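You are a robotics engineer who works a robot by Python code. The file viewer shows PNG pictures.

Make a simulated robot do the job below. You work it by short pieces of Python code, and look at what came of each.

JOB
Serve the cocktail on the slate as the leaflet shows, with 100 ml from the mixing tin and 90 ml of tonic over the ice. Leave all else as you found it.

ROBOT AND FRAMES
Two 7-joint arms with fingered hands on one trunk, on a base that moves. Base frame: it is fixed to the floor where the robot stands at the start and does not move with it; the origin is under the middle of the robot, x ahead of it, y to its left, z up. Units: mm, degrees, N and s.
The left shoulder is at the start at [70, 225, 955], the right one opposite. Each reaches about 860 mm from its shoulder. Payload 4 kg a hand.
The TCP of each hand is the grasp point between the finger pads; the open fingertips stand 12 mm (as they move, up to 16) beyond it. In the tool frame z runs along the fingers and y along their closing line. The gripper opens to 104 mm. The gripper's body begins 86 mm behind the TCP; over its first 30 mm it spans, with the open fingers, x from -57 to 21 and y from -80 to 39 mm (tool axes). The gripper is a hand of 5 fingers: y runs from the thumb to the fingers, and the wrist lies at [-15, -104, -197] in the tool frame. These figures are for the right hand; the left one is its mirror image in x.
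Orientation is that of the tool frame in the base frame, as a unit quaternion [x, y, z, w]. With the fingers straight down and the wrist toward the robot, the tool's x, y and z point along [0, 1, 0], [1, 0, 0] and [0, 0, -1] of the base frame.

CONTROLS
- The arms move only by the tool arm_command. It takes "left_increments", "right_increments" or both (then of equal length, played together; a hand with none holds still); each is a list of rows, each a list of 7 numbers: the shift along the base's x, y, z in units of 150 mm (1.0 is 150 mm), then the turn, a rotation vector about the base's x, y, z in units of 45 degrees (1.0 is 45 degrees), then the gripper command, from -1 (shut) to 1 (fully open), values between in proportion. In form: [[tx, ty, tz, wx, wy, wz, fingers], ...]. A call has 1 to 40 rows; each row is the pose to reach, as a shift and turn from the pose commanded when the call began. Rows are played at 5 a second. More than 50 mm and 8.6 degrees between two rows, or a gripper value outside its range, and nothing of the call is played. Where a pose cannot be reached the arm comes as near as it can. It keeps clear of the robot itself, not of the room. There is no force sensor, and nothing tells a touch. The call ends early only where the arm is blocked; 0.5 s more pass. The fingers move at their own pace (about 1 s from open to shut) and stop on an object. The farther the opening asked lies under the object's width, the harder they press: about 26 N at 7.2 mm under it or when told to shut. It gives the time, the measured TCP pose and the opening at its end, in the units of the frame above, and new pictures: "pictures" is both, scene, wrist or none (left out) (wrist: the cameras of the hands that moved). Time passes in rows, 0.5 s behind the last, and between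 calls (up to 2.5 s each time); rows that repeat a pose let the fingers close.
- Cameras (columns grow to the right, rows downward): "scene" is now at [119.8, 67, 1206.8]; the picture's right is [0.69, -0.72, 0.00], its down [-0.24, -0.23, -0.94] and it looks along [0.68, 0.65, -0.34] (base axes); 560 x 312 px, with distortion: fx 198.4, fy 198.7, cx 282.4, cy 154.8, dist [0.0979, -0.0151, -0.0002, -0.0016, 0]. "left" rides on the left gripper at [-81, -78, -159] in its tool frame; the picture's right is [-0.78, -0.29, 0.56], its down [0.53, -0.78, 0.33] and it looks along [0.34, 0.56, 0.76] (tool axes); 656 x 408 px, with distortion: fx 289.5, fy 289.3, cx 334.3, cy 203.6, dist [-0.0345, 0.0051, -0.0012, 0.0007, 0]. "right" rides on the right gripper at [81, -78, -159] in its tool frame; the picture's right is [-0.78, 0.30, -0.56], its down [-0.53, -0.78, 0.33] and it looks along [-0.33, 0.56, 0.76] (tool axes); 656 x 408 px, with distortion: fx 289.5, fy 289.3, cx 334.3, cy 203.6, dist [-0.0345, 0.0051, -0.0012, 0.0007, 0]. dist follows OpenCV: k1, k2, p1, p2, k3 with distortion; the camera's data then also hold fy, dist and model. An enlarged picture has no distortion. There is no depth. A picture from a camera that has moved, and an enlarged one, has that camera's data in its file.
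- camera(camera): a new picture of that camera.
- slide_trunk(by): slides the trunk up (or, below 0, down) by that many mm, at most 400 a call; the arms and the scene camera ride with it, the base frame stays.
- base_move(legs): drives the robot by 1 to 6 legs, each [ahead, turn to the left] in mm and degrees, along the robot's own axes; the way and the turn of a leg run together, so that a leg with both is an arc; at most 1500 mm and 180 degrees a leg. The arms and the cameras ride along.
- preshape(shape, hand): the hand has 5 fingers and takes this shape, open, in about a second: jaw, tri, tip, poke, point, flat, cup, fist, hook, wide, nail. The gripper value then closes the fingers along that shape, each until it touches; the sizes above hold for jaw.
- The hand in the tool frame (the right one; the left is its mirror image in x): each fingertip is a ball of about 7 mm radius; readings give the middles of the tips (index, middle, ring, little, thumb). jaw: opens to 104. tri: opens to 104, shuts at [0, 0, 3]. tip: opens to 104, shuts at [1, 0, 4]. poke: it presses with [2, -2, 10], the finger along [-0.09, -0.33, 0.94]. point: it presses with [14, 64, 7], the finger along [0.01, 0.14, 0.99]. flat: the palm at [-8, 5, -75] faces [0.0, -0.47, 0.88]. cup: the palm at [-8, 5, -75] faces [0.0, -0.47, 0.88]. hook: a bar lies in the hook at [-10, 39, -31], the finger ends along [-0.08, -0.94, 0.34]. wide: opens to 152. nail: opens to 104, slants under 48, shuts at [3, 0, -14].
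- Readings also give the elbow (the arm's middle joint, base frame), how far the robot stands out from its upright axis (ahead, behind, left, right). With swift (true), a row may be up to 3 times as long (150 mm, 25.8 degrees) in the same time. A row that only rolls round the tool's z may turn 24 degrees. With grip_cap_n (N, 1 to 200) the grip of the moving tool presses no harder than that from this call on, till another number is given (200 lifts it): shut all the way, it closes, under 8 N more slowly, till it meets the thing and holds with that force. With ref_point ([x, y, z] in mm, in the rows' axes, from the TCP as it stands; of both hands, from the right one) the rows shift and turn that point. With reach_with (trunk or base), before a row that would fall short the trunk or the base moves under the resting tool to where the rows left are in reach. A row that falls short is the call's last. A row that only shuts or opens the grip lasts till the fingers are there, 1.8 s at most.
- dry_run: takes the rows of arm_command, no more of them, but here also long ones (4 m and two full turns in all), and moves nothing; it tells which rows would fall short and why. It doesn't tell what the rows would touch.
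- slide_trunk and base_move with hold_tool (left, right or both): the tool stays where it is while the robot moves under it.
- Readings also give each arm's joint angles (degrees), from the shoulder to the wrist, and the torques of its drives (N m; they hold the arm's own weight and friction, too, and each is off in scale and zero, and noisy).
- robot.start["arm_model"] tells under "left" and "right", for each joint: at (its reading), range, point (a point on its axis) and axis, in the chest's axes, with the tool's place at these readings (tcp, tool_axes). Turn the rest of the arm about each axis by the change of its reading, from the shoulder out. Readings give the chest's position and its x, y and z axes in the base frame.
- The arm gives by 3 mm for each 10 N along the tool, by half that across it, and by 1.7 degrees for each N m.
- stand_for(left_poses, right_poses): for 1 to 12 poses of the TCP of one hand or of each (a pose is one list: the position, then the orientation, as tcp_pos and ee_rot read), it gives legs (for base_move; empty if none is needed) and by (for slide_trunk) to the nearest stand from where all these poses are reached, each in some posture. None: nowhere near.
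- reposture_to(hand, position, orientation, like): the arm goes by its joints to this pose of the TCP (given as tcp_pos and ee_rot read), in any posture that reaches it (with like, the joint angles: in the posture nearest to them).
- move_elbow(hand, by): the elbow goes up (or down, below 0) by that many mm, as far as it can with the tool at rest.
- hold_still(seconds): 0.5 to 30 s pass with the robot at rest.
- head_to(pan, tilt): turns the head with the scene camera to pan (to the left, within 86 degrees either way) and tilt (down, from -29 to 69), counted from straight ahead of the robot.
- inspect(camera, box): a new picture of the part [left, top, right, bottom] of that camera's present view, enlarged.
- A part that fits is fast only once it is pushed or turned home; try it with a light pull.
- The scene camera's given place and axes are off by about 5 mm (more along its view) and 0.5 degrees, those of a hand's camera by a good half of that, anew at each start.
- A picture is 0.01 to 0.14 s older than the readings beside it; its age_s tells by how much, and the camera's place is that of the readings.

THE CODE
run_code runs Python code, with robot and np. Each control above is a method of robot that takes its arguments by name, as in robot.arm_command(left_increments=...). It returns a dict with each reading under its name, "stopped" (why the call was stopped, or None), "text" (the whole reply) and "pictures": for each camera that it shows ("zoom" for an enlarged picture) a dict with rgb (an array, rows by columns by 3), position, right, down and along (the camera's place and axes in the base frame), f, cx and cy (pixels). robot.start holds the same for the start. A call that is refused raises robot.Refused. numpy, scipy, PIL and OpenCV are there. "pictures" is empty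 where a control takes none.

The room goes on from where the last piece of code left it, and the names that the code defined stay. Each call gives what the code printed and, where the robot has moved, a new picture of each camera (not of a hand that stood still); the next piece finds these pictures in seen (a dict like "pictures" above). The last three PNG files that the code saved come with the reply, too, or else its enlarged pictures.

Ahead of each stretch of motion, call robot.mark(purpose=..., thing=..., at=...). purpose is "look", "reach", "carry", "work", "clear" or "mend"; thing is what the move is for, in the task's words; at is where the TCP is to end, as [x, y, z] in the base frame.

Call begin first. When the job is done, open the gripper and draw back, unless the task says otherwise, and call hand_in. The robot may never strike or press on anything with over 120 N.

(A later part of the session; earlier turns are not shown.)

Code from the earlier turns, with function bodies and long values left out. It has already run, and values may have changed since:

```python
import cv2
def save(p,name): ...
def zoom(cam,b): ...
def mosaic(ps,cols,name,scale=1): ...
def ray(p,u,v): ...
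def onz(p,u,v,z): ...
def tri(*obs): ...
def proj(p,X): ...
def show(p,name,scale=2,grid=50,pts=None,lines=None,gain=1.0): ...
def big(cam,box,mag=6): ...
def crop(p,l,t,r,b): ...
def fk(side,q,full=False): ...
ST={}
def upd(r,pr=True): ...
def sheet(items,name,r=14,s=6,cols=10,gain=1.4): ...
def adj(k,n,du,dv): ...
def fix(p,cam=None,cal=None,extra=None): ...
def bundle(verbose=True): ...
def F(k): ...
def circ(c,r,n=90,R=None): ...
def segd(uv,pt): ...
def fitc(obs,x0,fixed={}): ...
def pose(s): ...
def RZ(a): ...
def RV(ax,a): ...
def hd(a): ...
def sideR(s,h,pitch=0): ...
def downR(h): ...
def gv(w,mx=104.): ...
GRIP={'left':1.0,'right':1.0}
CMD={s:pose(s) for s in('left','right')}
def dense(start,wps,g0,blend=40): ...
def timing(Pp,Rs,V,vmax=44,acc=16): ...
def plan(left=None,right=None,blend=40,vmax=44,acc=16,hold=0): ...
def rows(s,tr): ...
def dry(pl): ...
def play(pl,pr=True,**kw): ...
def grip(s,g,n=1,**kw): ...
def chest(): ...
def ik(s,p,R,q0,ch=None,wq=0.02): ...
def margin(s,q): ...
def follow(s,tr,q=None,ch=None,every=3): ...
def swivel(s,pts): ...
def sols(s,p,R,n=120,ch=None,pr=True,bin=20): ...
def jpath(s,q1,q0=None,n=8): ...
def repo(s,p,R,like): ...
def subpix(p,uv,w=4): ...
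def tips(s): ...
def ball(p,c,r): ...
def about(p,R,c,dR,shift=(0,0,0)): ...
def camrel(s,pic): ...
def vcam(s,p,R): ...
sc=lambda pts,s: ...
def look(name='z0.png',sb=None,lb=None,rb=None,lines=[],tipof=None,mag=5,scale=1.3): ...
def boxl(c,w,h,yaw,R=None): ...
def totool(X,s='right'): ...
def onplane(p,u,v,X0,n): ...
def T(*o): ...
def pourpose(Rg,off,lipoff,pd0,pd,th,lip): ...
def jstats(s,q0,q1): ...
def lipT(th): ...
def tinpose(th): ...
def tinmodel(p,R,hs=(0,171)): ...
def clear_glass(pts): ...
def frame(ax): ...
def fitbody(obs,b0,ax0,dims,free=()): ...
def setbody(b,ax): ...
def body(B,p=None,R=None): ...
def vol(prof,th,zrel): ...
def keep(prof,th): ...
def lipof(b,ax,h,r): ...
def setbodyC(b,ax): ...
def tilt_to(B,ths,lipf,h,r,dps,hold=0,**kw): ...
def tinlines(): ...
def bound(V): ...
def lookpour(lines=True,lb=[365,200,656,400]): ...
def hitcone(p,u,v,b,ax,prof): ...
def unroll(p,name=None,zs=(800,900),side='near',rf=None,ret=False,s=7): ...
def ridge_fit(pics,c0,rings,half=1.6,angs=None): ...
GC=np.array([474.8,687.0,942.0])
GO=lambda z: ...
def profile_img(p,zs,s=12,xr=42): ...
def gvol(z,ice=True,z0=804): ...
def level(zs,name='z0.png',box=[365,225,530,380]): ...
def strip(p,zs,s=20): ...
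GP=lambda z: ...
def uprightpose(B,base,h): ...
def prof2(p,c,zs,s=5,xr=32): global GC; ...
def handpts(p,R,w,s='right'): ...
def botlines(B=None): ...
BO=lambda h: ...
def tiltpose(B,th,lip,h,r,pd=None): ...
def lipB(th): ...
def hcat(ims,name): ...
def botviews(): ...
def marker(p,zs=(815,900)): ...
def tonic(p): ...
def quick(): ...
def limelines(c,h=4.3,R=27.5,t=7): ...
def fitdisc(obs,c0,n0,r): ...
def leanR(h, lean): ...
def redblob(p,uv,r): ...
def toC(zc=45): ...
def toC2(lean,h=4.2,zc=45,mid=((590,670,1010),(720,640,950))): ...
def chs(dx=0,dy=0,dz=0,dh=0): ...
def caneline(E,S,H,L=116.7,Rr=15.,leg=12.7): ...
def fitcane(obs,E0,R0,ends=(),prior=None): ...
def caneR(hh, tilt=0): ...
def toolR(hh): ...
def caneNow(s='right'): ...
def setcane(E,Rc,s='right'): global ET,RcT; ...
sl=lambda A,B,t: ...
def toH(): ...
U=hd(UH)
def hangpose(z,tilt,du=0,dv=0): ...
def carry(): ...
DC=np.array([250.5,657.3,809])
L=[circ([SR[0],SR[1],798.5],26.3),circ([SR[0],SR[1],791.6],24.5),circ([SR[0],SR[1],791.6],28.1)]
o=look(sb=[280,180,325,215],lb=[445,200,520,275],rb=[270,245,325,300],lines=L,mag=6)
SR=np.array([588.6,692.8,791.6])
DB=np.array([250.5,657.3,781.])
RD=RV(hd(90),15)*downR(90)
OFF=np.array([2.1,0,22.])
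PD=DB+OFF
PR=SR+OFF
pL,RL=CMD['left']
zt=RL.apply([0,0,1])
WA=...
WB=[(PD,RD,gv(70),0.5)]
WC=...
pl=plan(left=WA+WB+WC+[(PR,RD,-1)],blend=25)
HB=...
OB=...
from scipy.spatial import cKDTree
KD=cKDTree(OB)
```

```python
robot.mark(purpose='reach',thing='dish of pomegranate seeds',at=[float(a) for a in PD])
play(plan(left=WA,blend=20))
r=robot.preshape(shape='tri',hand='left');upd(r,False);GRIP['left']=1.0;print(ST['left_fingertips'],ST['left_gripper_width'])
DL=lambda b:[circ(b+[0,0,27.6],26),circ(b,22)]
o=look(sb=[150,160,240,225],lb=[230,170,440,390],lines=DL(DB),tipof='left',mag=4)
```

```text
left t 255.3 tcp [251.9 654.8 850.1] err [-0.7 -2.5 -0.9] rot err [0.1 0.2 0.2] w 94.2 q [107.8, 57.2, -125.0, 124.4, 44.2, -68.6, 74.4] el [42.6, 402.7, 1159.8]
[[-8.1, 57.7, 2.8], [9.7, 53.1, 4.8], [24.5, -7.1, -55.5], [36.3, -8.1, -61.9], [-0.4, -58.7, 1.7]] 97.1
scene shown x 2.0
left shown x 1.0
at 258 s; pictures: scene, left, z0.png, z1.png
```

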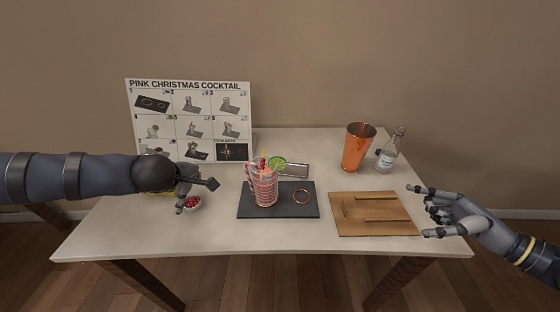

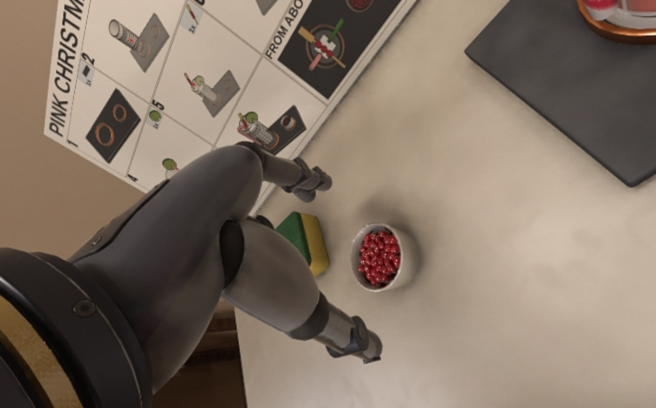

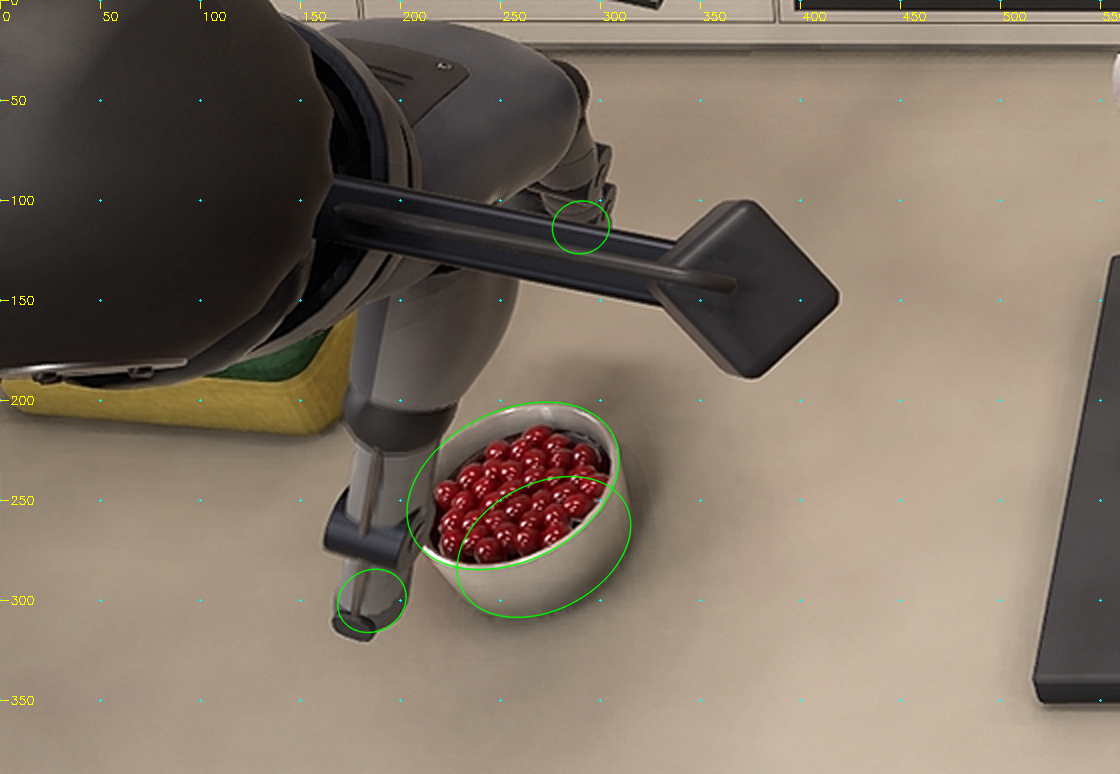

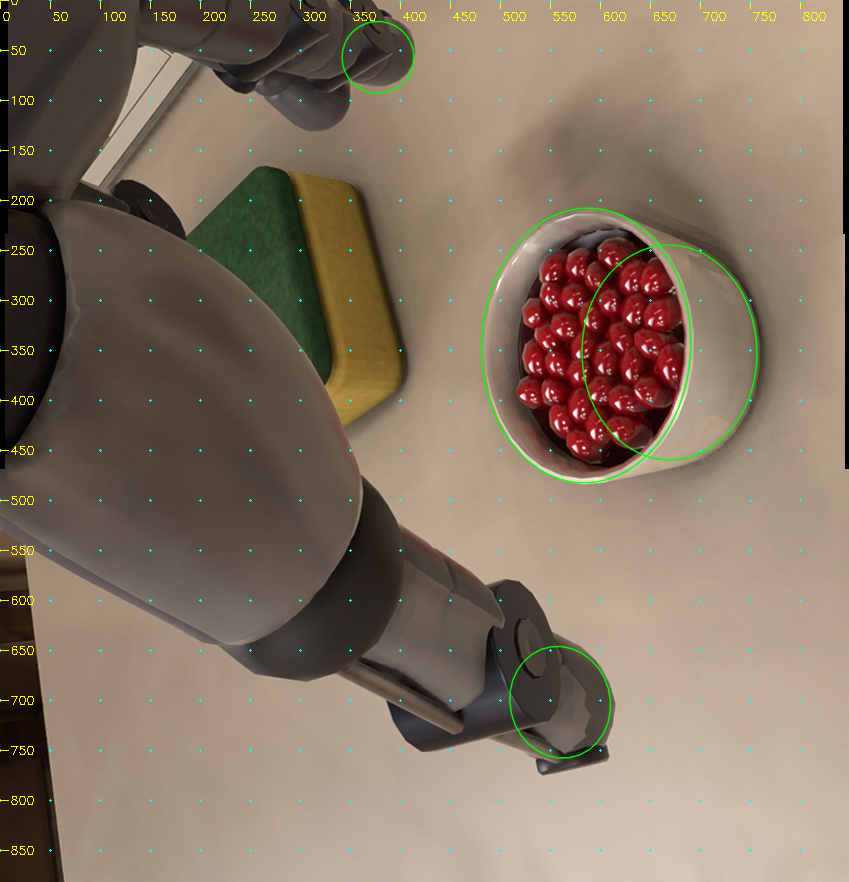

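```python
OFF=np.array([1.4,0.6,22.]);PD=DB+OFF
pl=plan(left=[(PD+[0,0,20],RD,gv(82),0.6),(PD,RD,gv(72),0.45)],blend=8);r=dry(pl)
if 'every row' in r['text']:
    play(pl);print(ST['left_fingertips']);grip('left',-1,1,grip_cap_n=8)
o=look(sb=[150,165,240,230],lb=[260,170,440,370],rb=[170,280,230,345],lines=DL(DB),tipof='left',mag=5)
```

```text
{'left': 4} every row is in reach
left fingertips at the last pose, as now bent (base frame): [[259.0, 716.0, 798.0], [242.0, 717.0, 802.0], [242.0, 651.0, 864.0], [233.0, 650.0, 872.0], [251.0, 599.0, 801.0]]
left t 261.5 tcp [250.9 657.1 803.7] err [-1.  -0.8  0.7] rot err [0.  0.2 0.1] w 78.1 q [100.5, 55.7, -125.8, 121.5, 36.8, -66.2, 78.5] el [48.5, 414.0, 1136.2]
[[-9.0, 44.5, 4.0], [9.3, 43.7, 3.9], [24.5, -7.1, -55.5], [36.3, -8.1, -61.9], [-0.3, -46.0, 4.1]]
left t 263.5 tcp [250.9 657.1 803.5] err [-1.  -0.8  0.5] rot err [0.  0.2 0.1] w 43.3 q [100.5, 55.7, -125.8, 121.5, 36.7, -66.2, 78.6] el [48.5, 414.0, 1136.2]
tips [[-8.8, 27.1, 4.4], [8.0, 27.1, 4.2], [25.0, -6.7, -59.1], [36.8, -7.9, -65.1], [0.0, -31.6, 3.1]]
scene shown x 2.0
left shown x 0.75
right shown x 1.75
at 266 s; pictures: scene, left, z0.png, z1.png, z2.png
```

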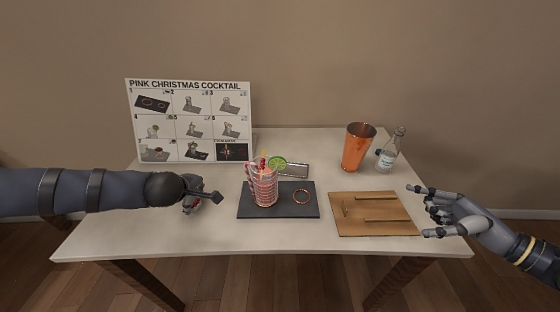

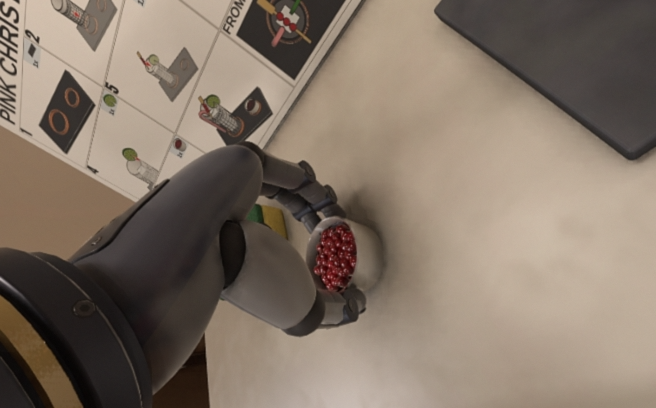

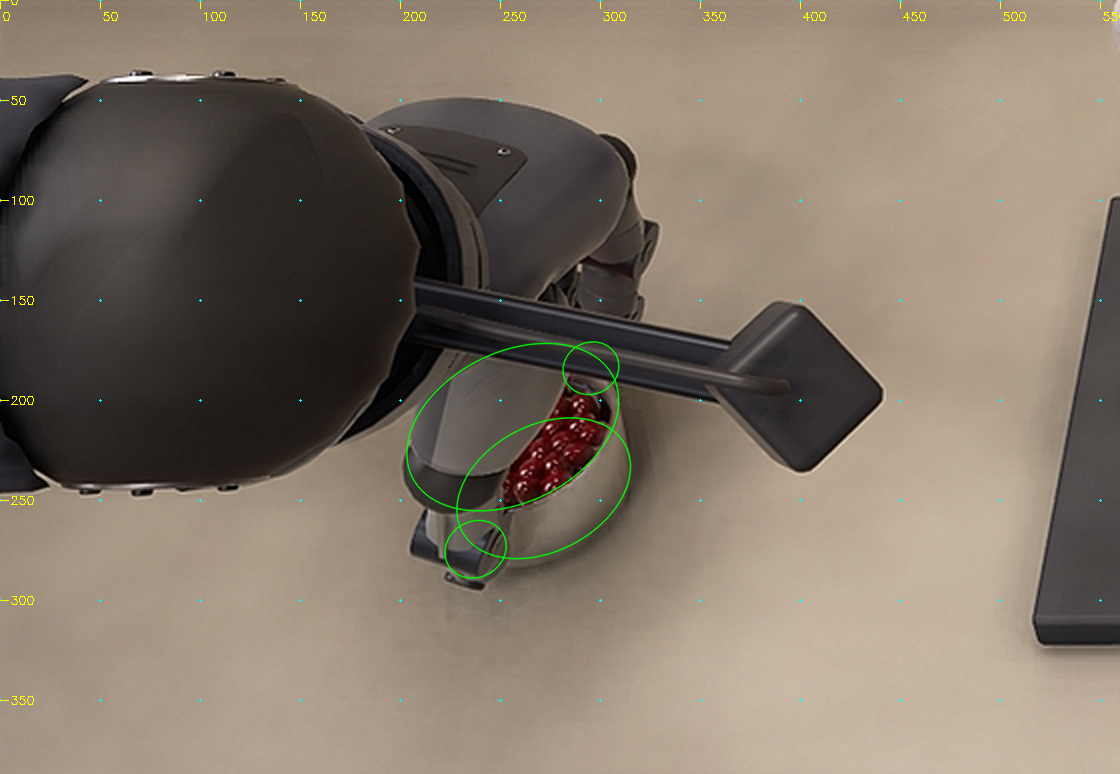

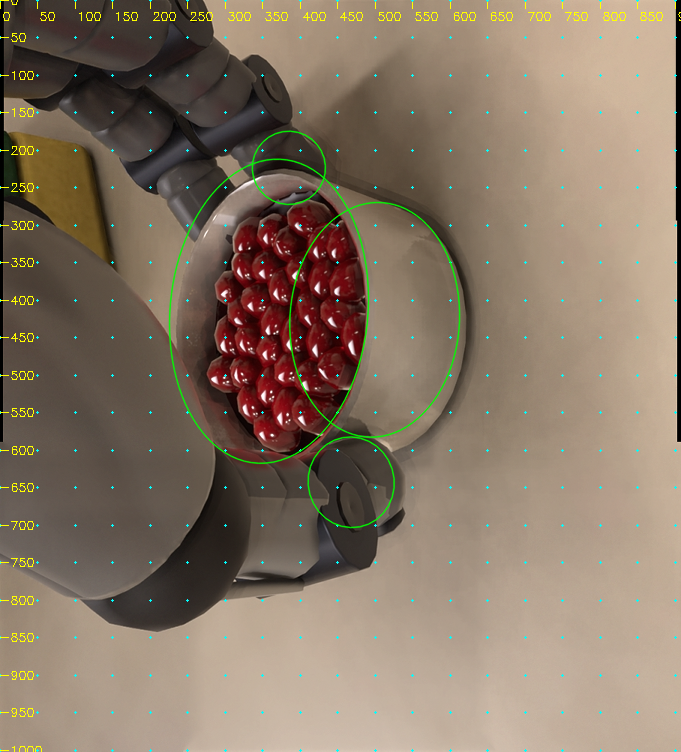

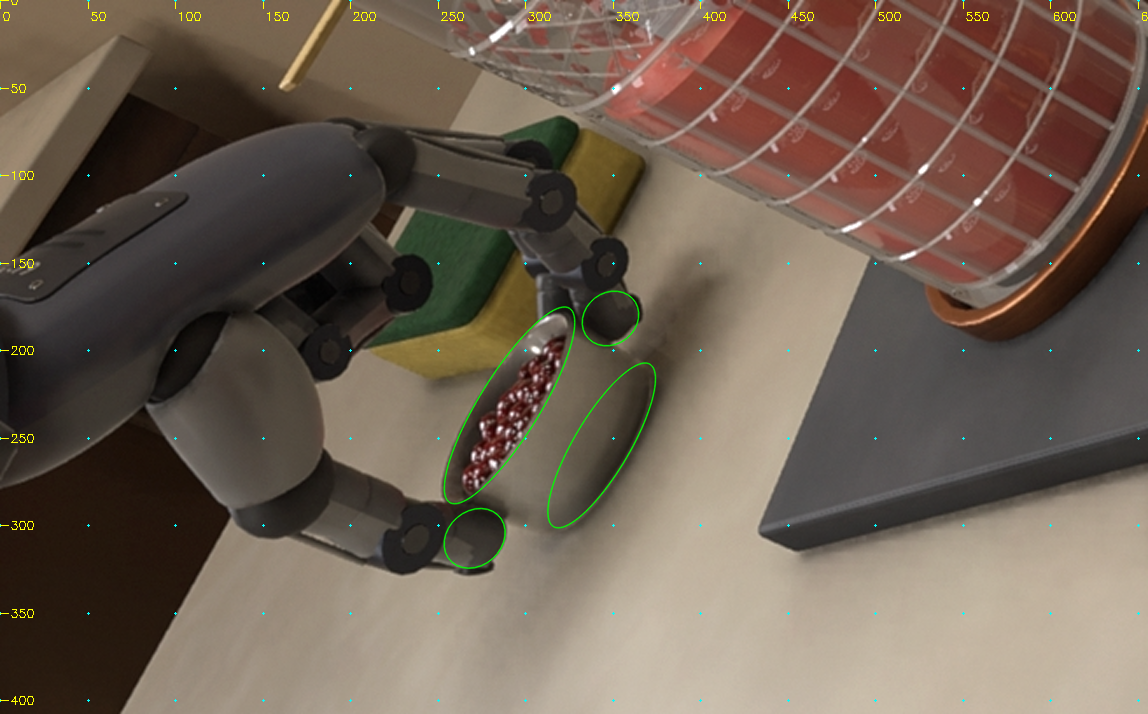

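```python
def dishpatch():
    im=robot.camera(camera='left')['pictures']['left']['rgb'].astype(np.float32);return np.clip(im[...,0]-im[...,1],0,255)/(im[...,0]+20)
d0=dishpatch()
def dshift():
    d1=dishpatch();m=cv2.matchTemplate(d1[205:310,295:380],d0[220:295,310:362],cv2.TM_CCOEFF_NORMED);_,mx,_,l=cv2.minMaxLoc(m);return (l[0]-15,l[1]-15),round(mx,2)
OFF=np.array([1.4,2.4,22.]);PR=SR+OFF
robot.mark(purpose='carry',thing='dish of pomegranate seeds',at=[float(a) for a in PR])
play(plan(left=[(PD+[2,-2,28],RD,-1,0.45)]))
s_,q_=dshift();print(s_,q_,ST['left_gripper_width'])
if max(abs(s_[0]),abs(s_[1]))<=2 and q_>0.6:
    pl=plan(left=[((350,585,848),RD,-1,0.7),((420,552,850),RD,-1,0.7),((560,552,850),RD,-1,0.7),((PR[0]+14,620,846),RD,-1,0.7),(PR+[0,0,15],RD,-1,0.45)],blend=25)
    r=dry(pl);print([int(KD.query(p+R.apply(HB))[0].min()) for p,R,g in pl['left']])
    if 'every row' in r['text']: play(pl);print(dshift())
```

```text
left t 269.2 tcp [253.3 657.1 830.6] err [-0.6  1.2 -0.4] rot err [0.  0.2 0.1] w 42.5 q [103.7, 56.9, -124.0, 123.3, 40.9, -68.2, 75.6] el [46.0, 409.4, 1147.3]
(0, 0) 0.97 42.5
{'left': 19} every row is in reach
left fingertips at the last pose, as now bent (base frame): [[598.0, 721.0, 823.0], [581.0, 721.0, 827.0], [583.0, 690.0, 898.0], [573.0, 690.0, 907.0], [590.0, 662.0, 826.0]]
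[91, 89, 75, 58, 49, 36, 29, 28, 29, 23, 30, 33, 31, 28, 27, 26, 27, 29, 29]
left t 273.9 tcp [590.4 696.1 828.6] err [0.4 0.9 0. ] rot err [-0.1  0.3  0.1] w 41.4 q [85.6, 0.1, -101.6, 87.7, 48.2, -90.8, 85.4] el [327.2, 556.1, 1086.5]
((-1, 1), 0.9)
at 274 s; pictures: scene, left
```

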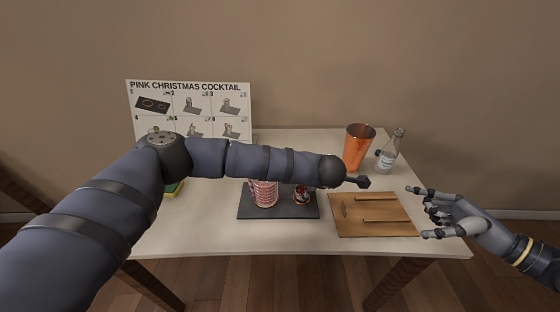

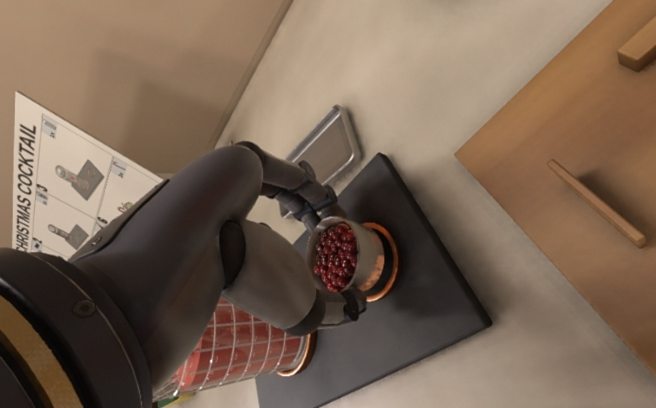

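```python
db=pose('left')[0]-np.array([0.4,1.9,22.5]);print(db)
L=DL(db)+[circ([SR[0],SR[1],797.2],26.3)]
o=look(sb=[280,175,325,215],lb=[290,195,420,320],rb=[255,235,330,305],lines=L,mag=6)
for k,n,s in(('scene','z0.png',2),('left','z1.png',1.25),('right','z2.png',1.75)): show(o[k],n,s,50,lines=L,gain=1.7 if k!='right' else 1.3)
```

```text
[590.  694.2 806.1]
scene shown x 2.0
left shown x 1.0
right shown x 1.75
at 278 s; pictures: z0.png, z1.png, z2.png
```

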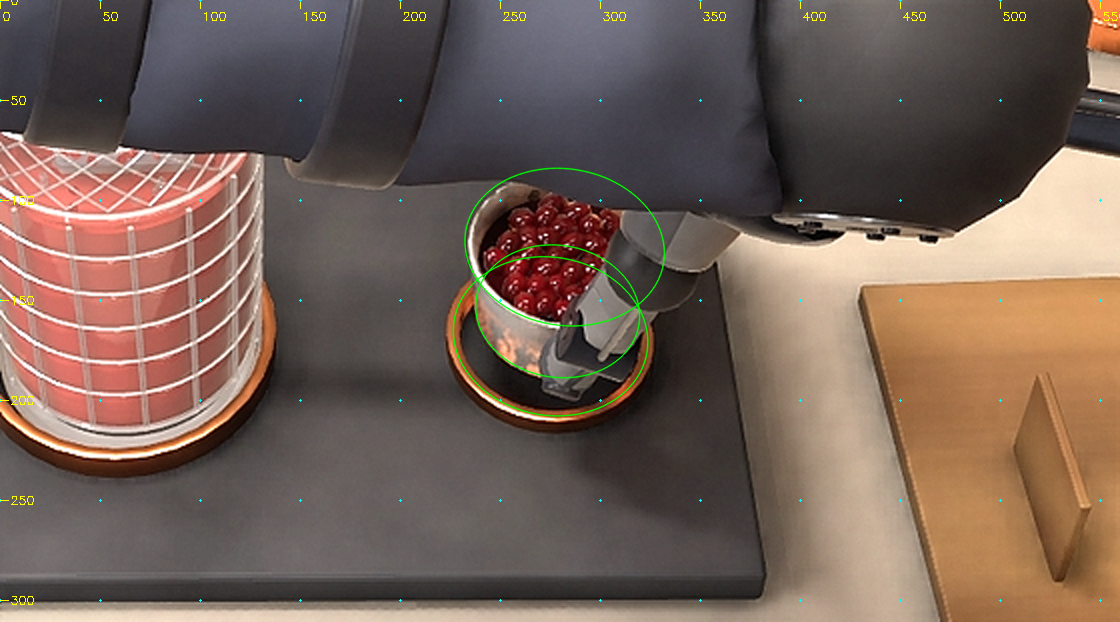

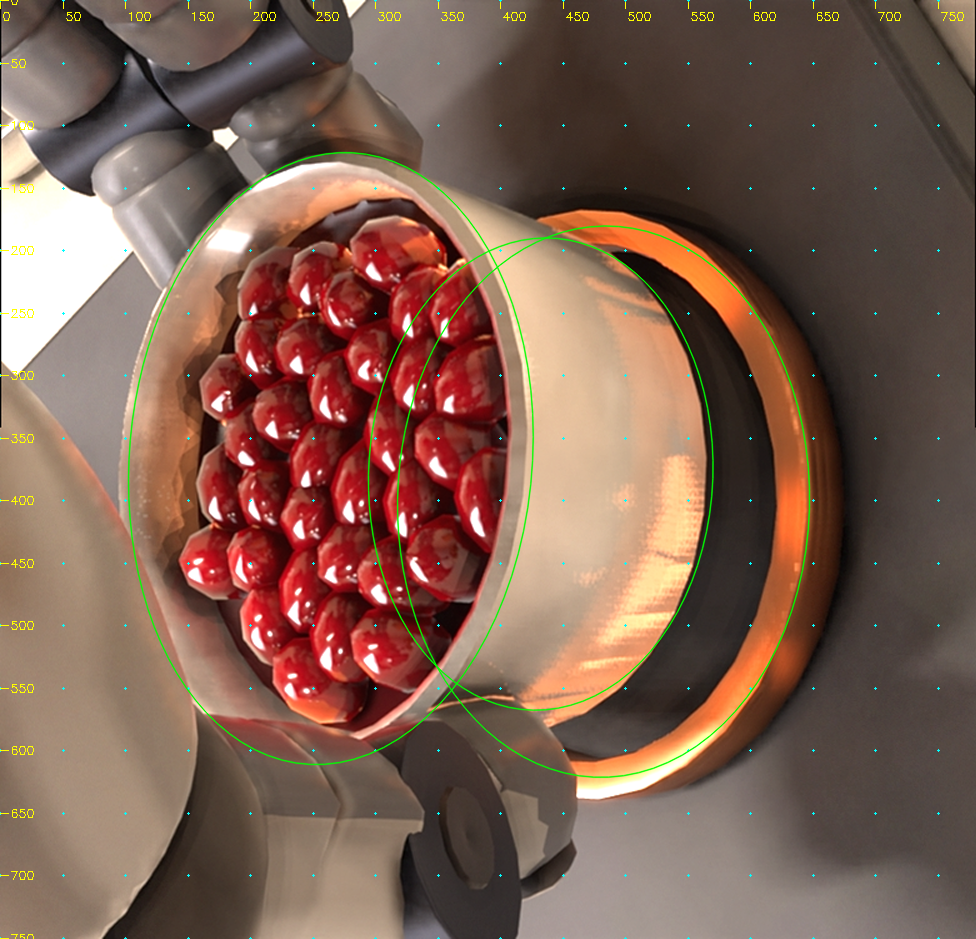

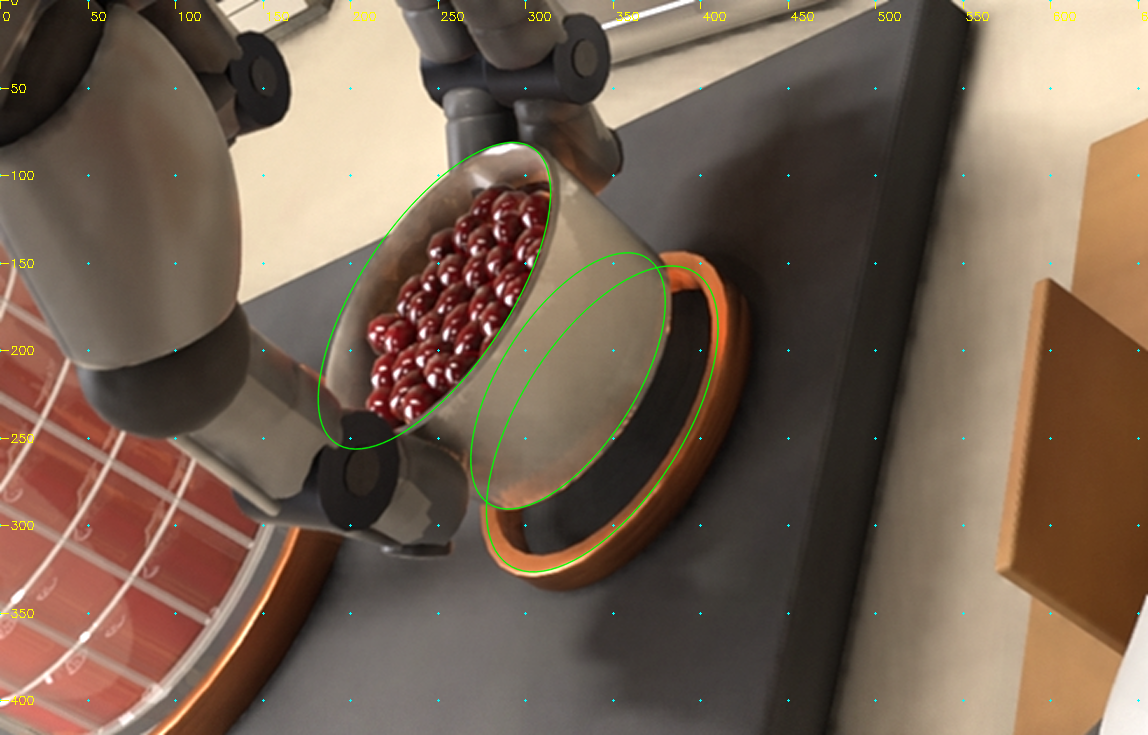

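```python
pc=CMD['left'][0];PRf=pc+[-1.0,-0.9,-14.8];print(PRf)
play({'left':[(pc+[-0.9,-0.8,-4],RD,-1),(pc+[-1,-0.9,-8.5],RD,-1),(pc+[-1,-0.9,-12],RD,-1),(pc+[-1,-0.9,-14],RD,-1),(PRf,RD,-1)]})
print(dshift())
L=DL(SR)+[circ([SR[0],SR[1],797.2],26.3)]
o=look(sb=[280,175,325,215],lb=[290,195,420,320],rb=[255,235,330,305],lines=L,mag=6)
for k,n,s in(('scene','z0.png',2),('left','z1.png',1.25),('right','z2.png',1.75)): show(o[k],n,s,50,lines=L,gain=1.7 if k!='right' else 1.3)
```

```text
[589.  694.3 813.8]
left t 281.5 tcp [589.5 695.2 815.5] err [0.5 0.9 1.7] rot err [0.  0.2 0.1] w 41.8 q [84.2, 0.1, -102.4, 87.3, 46.9, -90.1, 86.0] el [325.5, 555.9, 1078.5]
((0, 1), 0.89)
scene shown x 2.0
left shown x 1.0
right shown x 1.75
at 284 s; pictures: scene, left, z0.png, z1.png, z2.png
```

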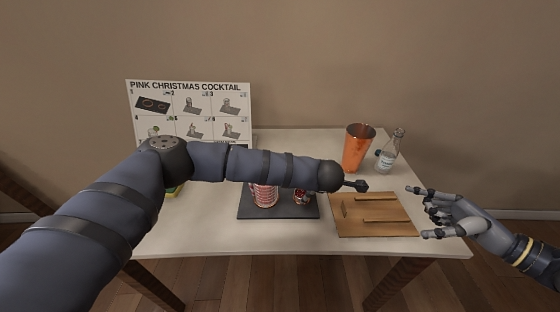

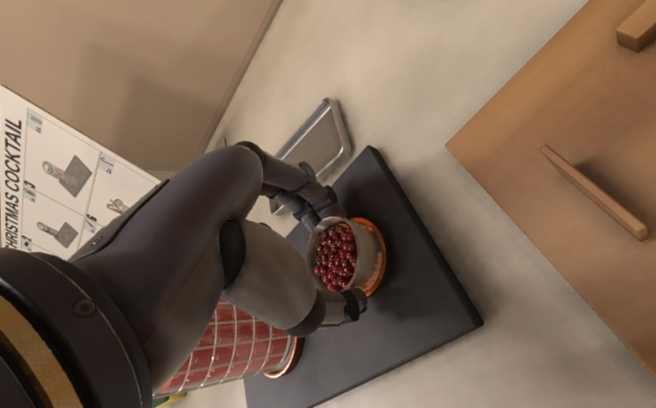

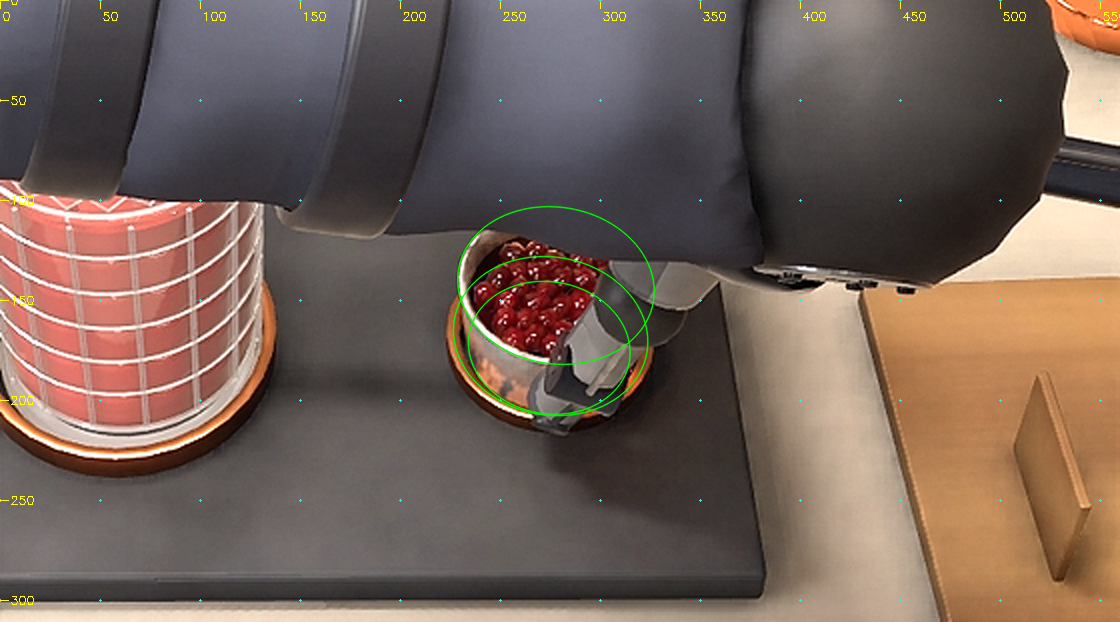

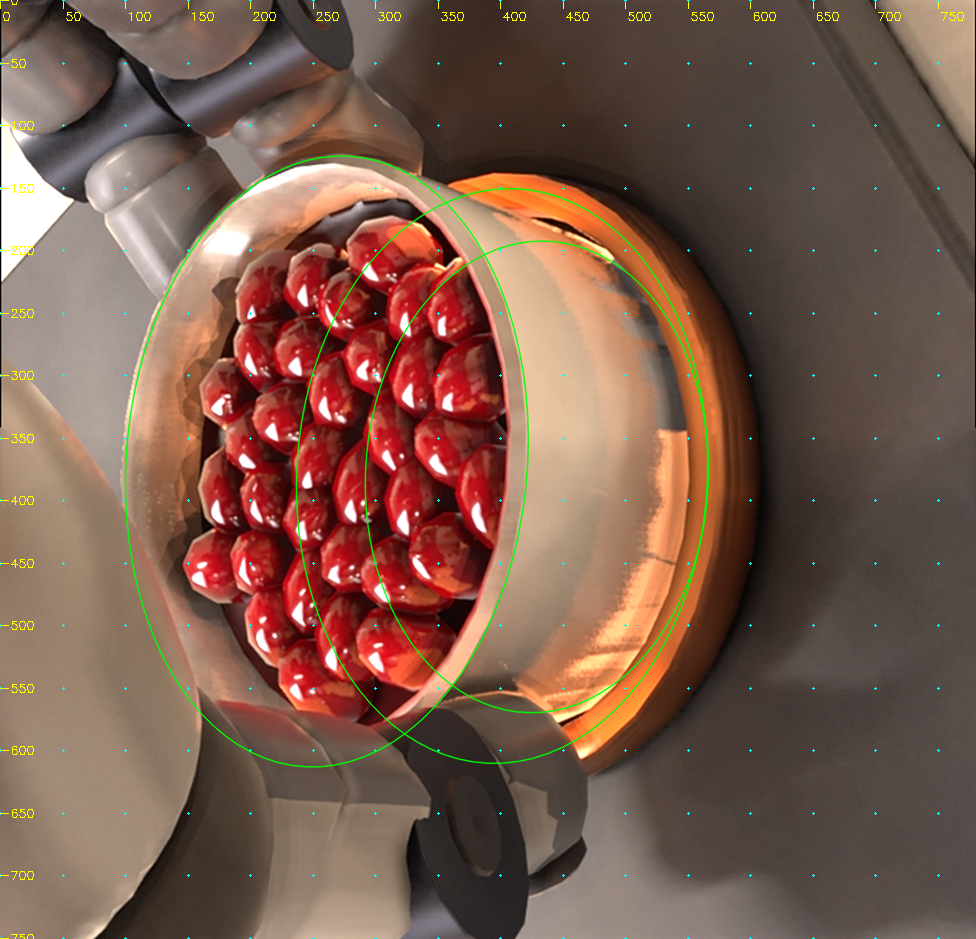

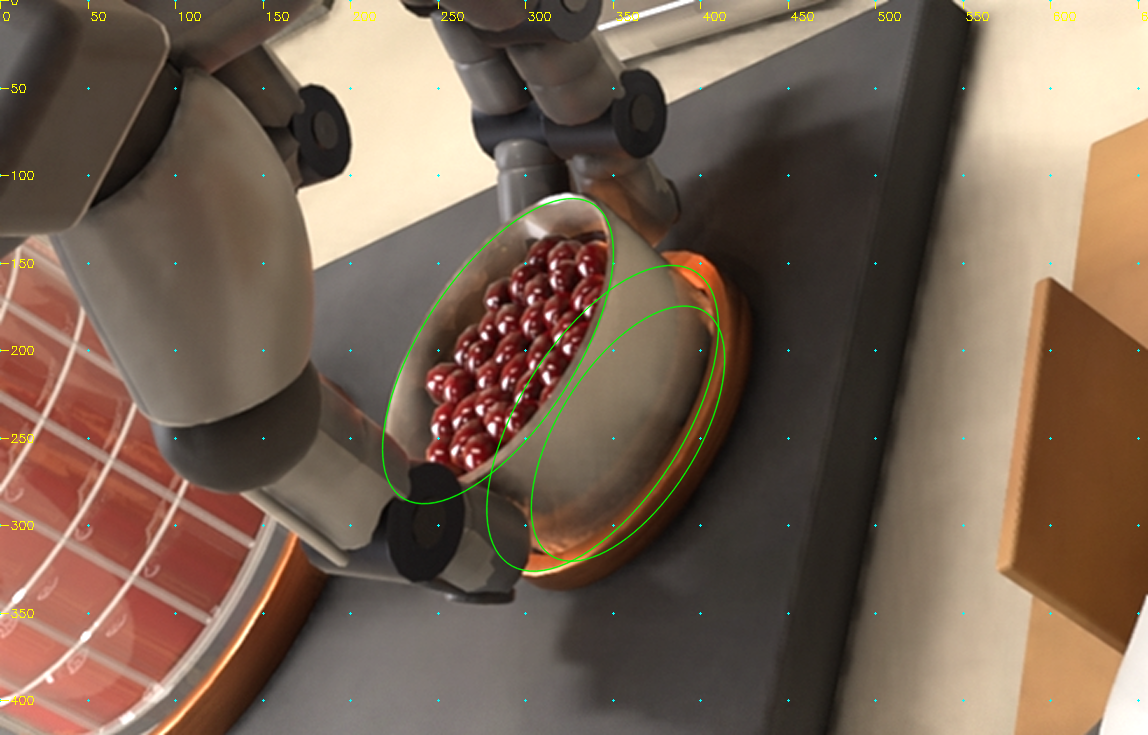

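```python
robot.mark(purpose='clear',thing='dish of pomegranate seeds',at=[290,555,910])
pc=CMD['left'][0]
play({'left':[(pc+[0,0,0.4],RD,gv(w)) for w in (52,62,72,78)]})
pl=plan(left=[(pc+[3,0,42],RD,gv(80),0.5),((606,610,865),RD,gv(80),0.8),((565,538,880),RD,gv(80)),((420,538,895),sl(RD,downR(75),0.4),gv(80)),((290,555,910),downR(65),1.0)],blend=22)
r=dry(pl);cl_=[int(KD.query(p+R.apply(HB+np.outer((HB[:,2]>-70)*np.sign(HB[:,1]),[0,12,0])))[0].min()) for p,R,g in pl['left']];print(cl_)
if 'every row' in r['text'] and min(cl_)>18: play(pl)
```

```text
left t 286.4 tcp [588.8 693.5 814.8] err [-0.2 -0.8  0.6] rot err [0.  0.2 0.1] w 77.1 q [84.2, 0.2, -102.4, 87.5, 46.8, -90.2, 86.1] el [327.6, 553.6, 1081.1]
{'left': 15} left hand would fall short: row 11, 12, 13, 14, 15 (row 11: joint 4 at its end (1 is at the shoulder); short by 37.0 mm and 5.0 degrees; another posture of the arm reaches the last pose; with reach_with the robot looks for a place from which the rows are in reach)
left fingertips at the last pose, as now bent (base frame): [[318.0, 593.0, 906.0], [301.0, 600.0, 906.0], [264.0, 559.0, 966.0], [254.0, 563.0, 972.0], [270.0, 512.0, 907.0]]
[30, 19, 24, 30, 23, 34, 36, 11, 21, 20, 46, 67, 86, 97, 103]
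at 287 s; pictures: scene, left
```

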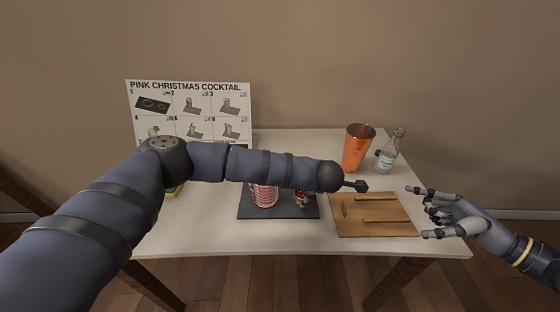

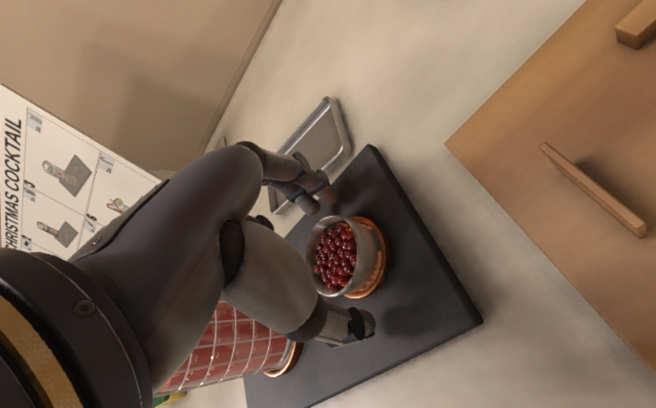

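```python
pc=CMD['left'][0]
pl=plan(left=[(pc+[5,0,38],RD,gv(76),0.5),((608,610,852),RD,gv(72),0.8),((568,542,850),RD,gv(72),0.9),((425,543,848),RD,gv(72),0.9),((345,582,852),RD,gv(80)),((260,610,900),RV(hd(90),5)*downR(75),1.0)],blend=22)
r=dry(pl);cl_=[int(KD.query(p+R.apply(HB+np.outer((HB[:,2]>-70)*np.sign(HB[:,1]),[0,10,0])))[0].min()) for p,R,g in pl['left']];print(cl_)
if 'every row' in r['text'] and min(cl_)>18:
    robot.mark(purpose='clear',thing='dish of pomegranate seeds',at=[260,610,900]);play(pl)
```

```text
{'left': 16} every row is in reach
left fingertips at the last pose, as now bent (base frame): [[280.0, 652.0, 894.0], [263.0, 657.0, 896.0], [239.0, 610.0, 958.0], [229.0, 612.0, 965.0], [248.0, 565.0, 898.0]]
[31, 21, 30, 30, 33, 37, 32, 24, 27, 26, 34, 50, 73, 95, 109, 115]
left t 292.3 tcp [262.7 609.4 900. ] err [ 2.7 -0.6  0. ] rot err [ 0.2 -0.1  0.2] w 103.0 q [116.3, 73.7, -122.6, 131.8, 60.2, -56.9, 49.4] el [2.4, 316.6, 1153.3]
at 292 s; pictures: scene, left
```

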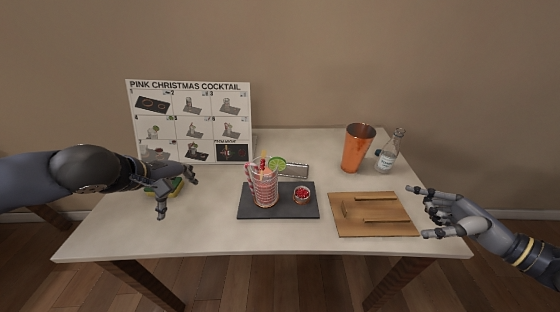

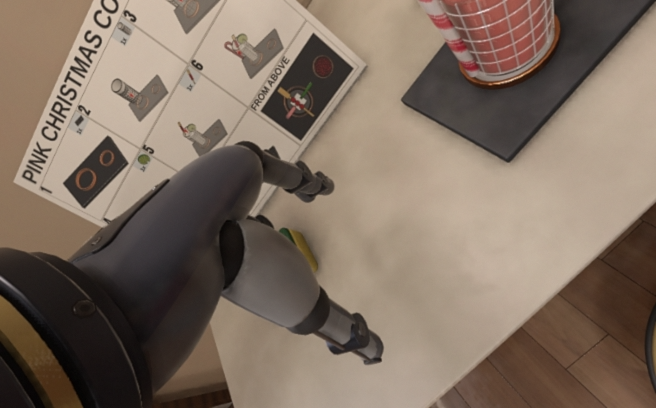

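```python
p1=big('scene',[228,140,328,225],6);show(p1,'z0.png',1.75,0,gain=1.2)
p2=big('left',[150,0,380,165],5);show(p2,'z1.png',1.0,0,gain=1.3)
p3=big('scene',[110,70,480,270],3);show(p3,'z2.png',1.0,0,gain=1.2)
```

```text
at 299 s; pictures: z0.png, z1.png, z2.png
```

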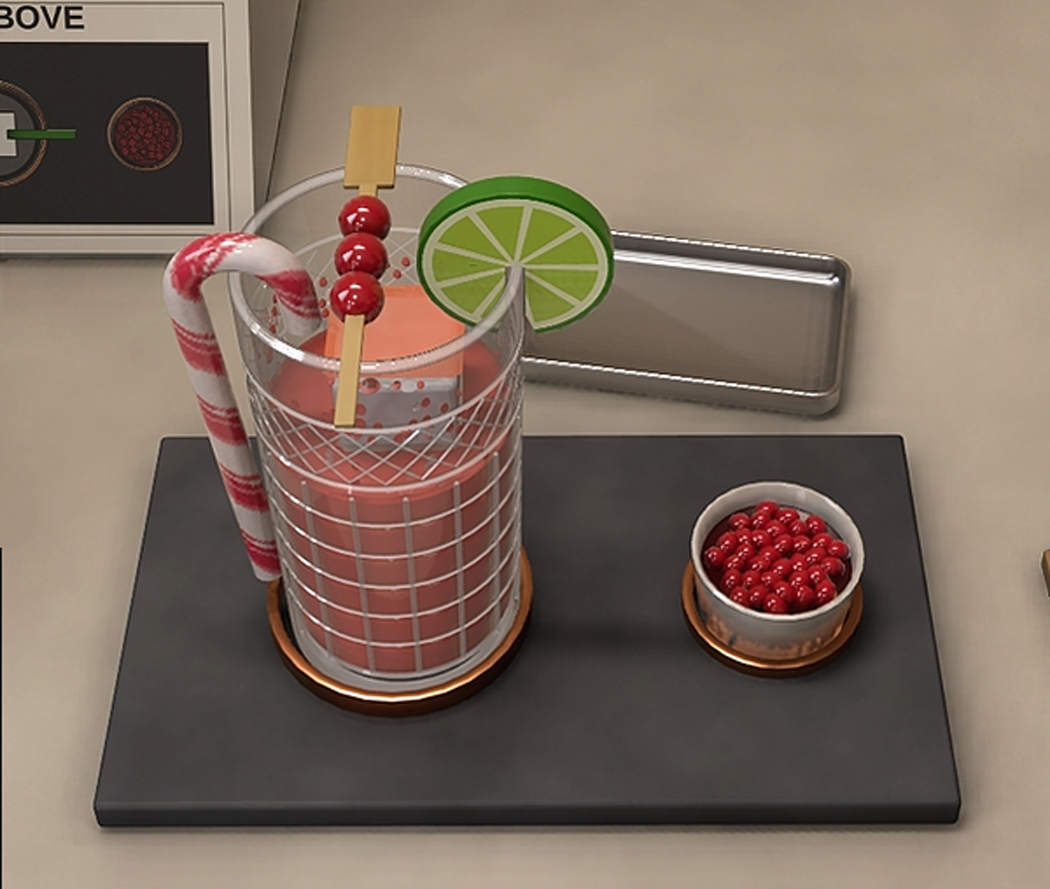

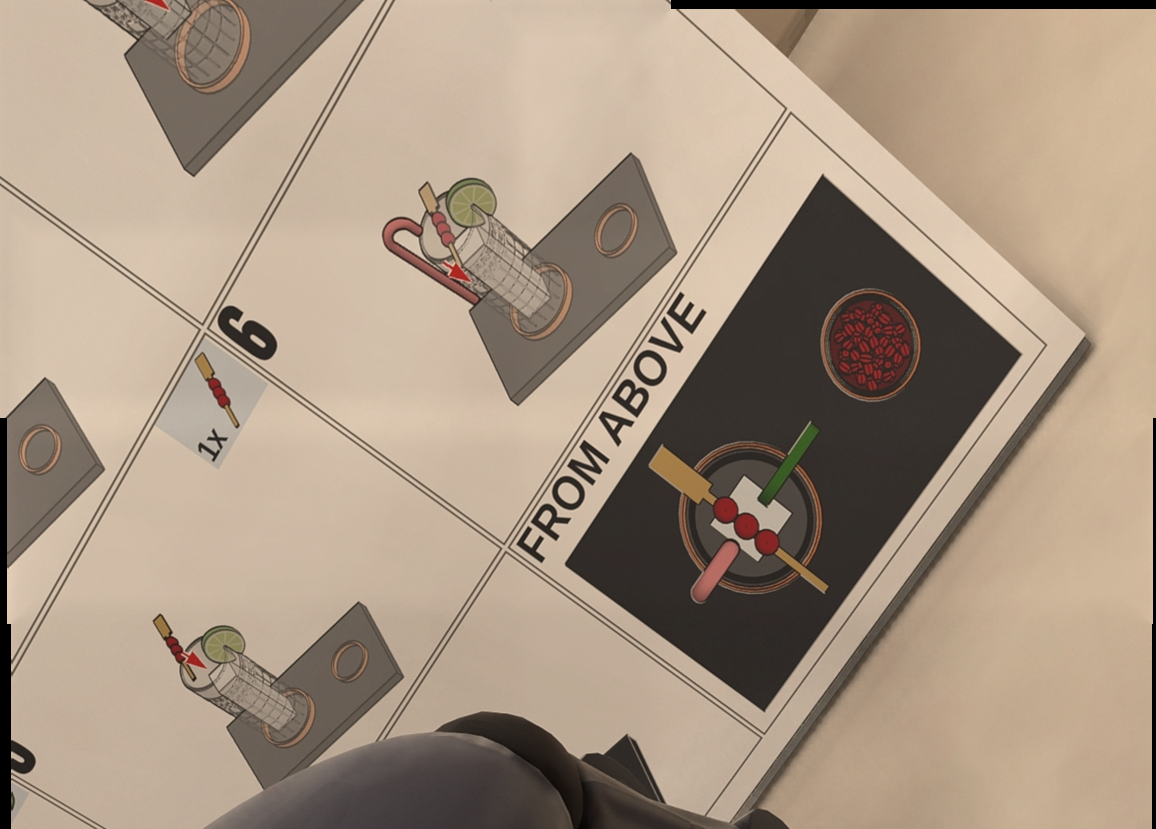

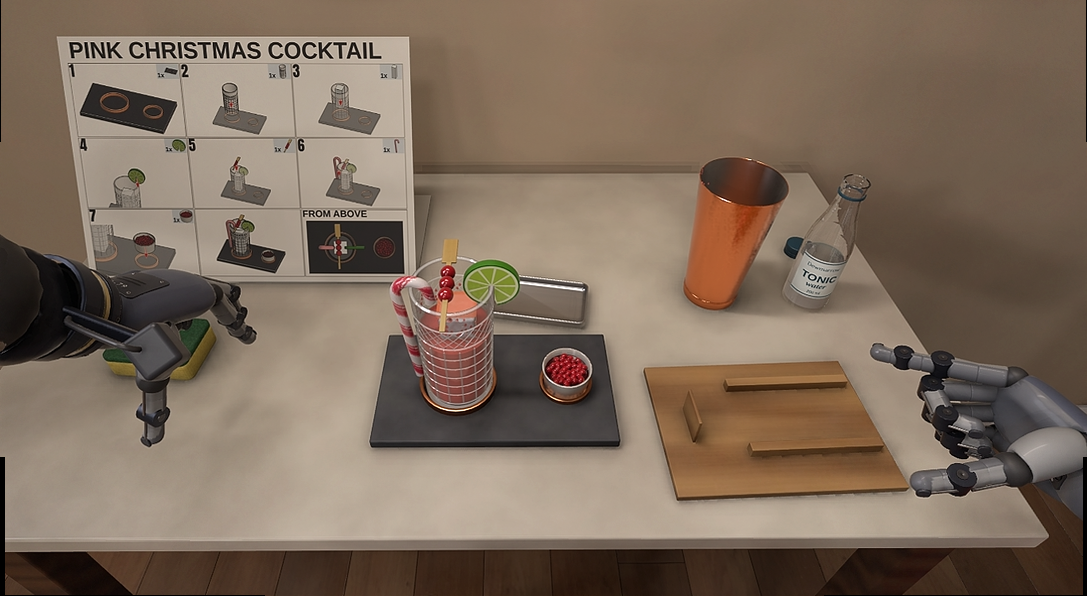

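Request:
hand_in()

```text
Handed in.
```

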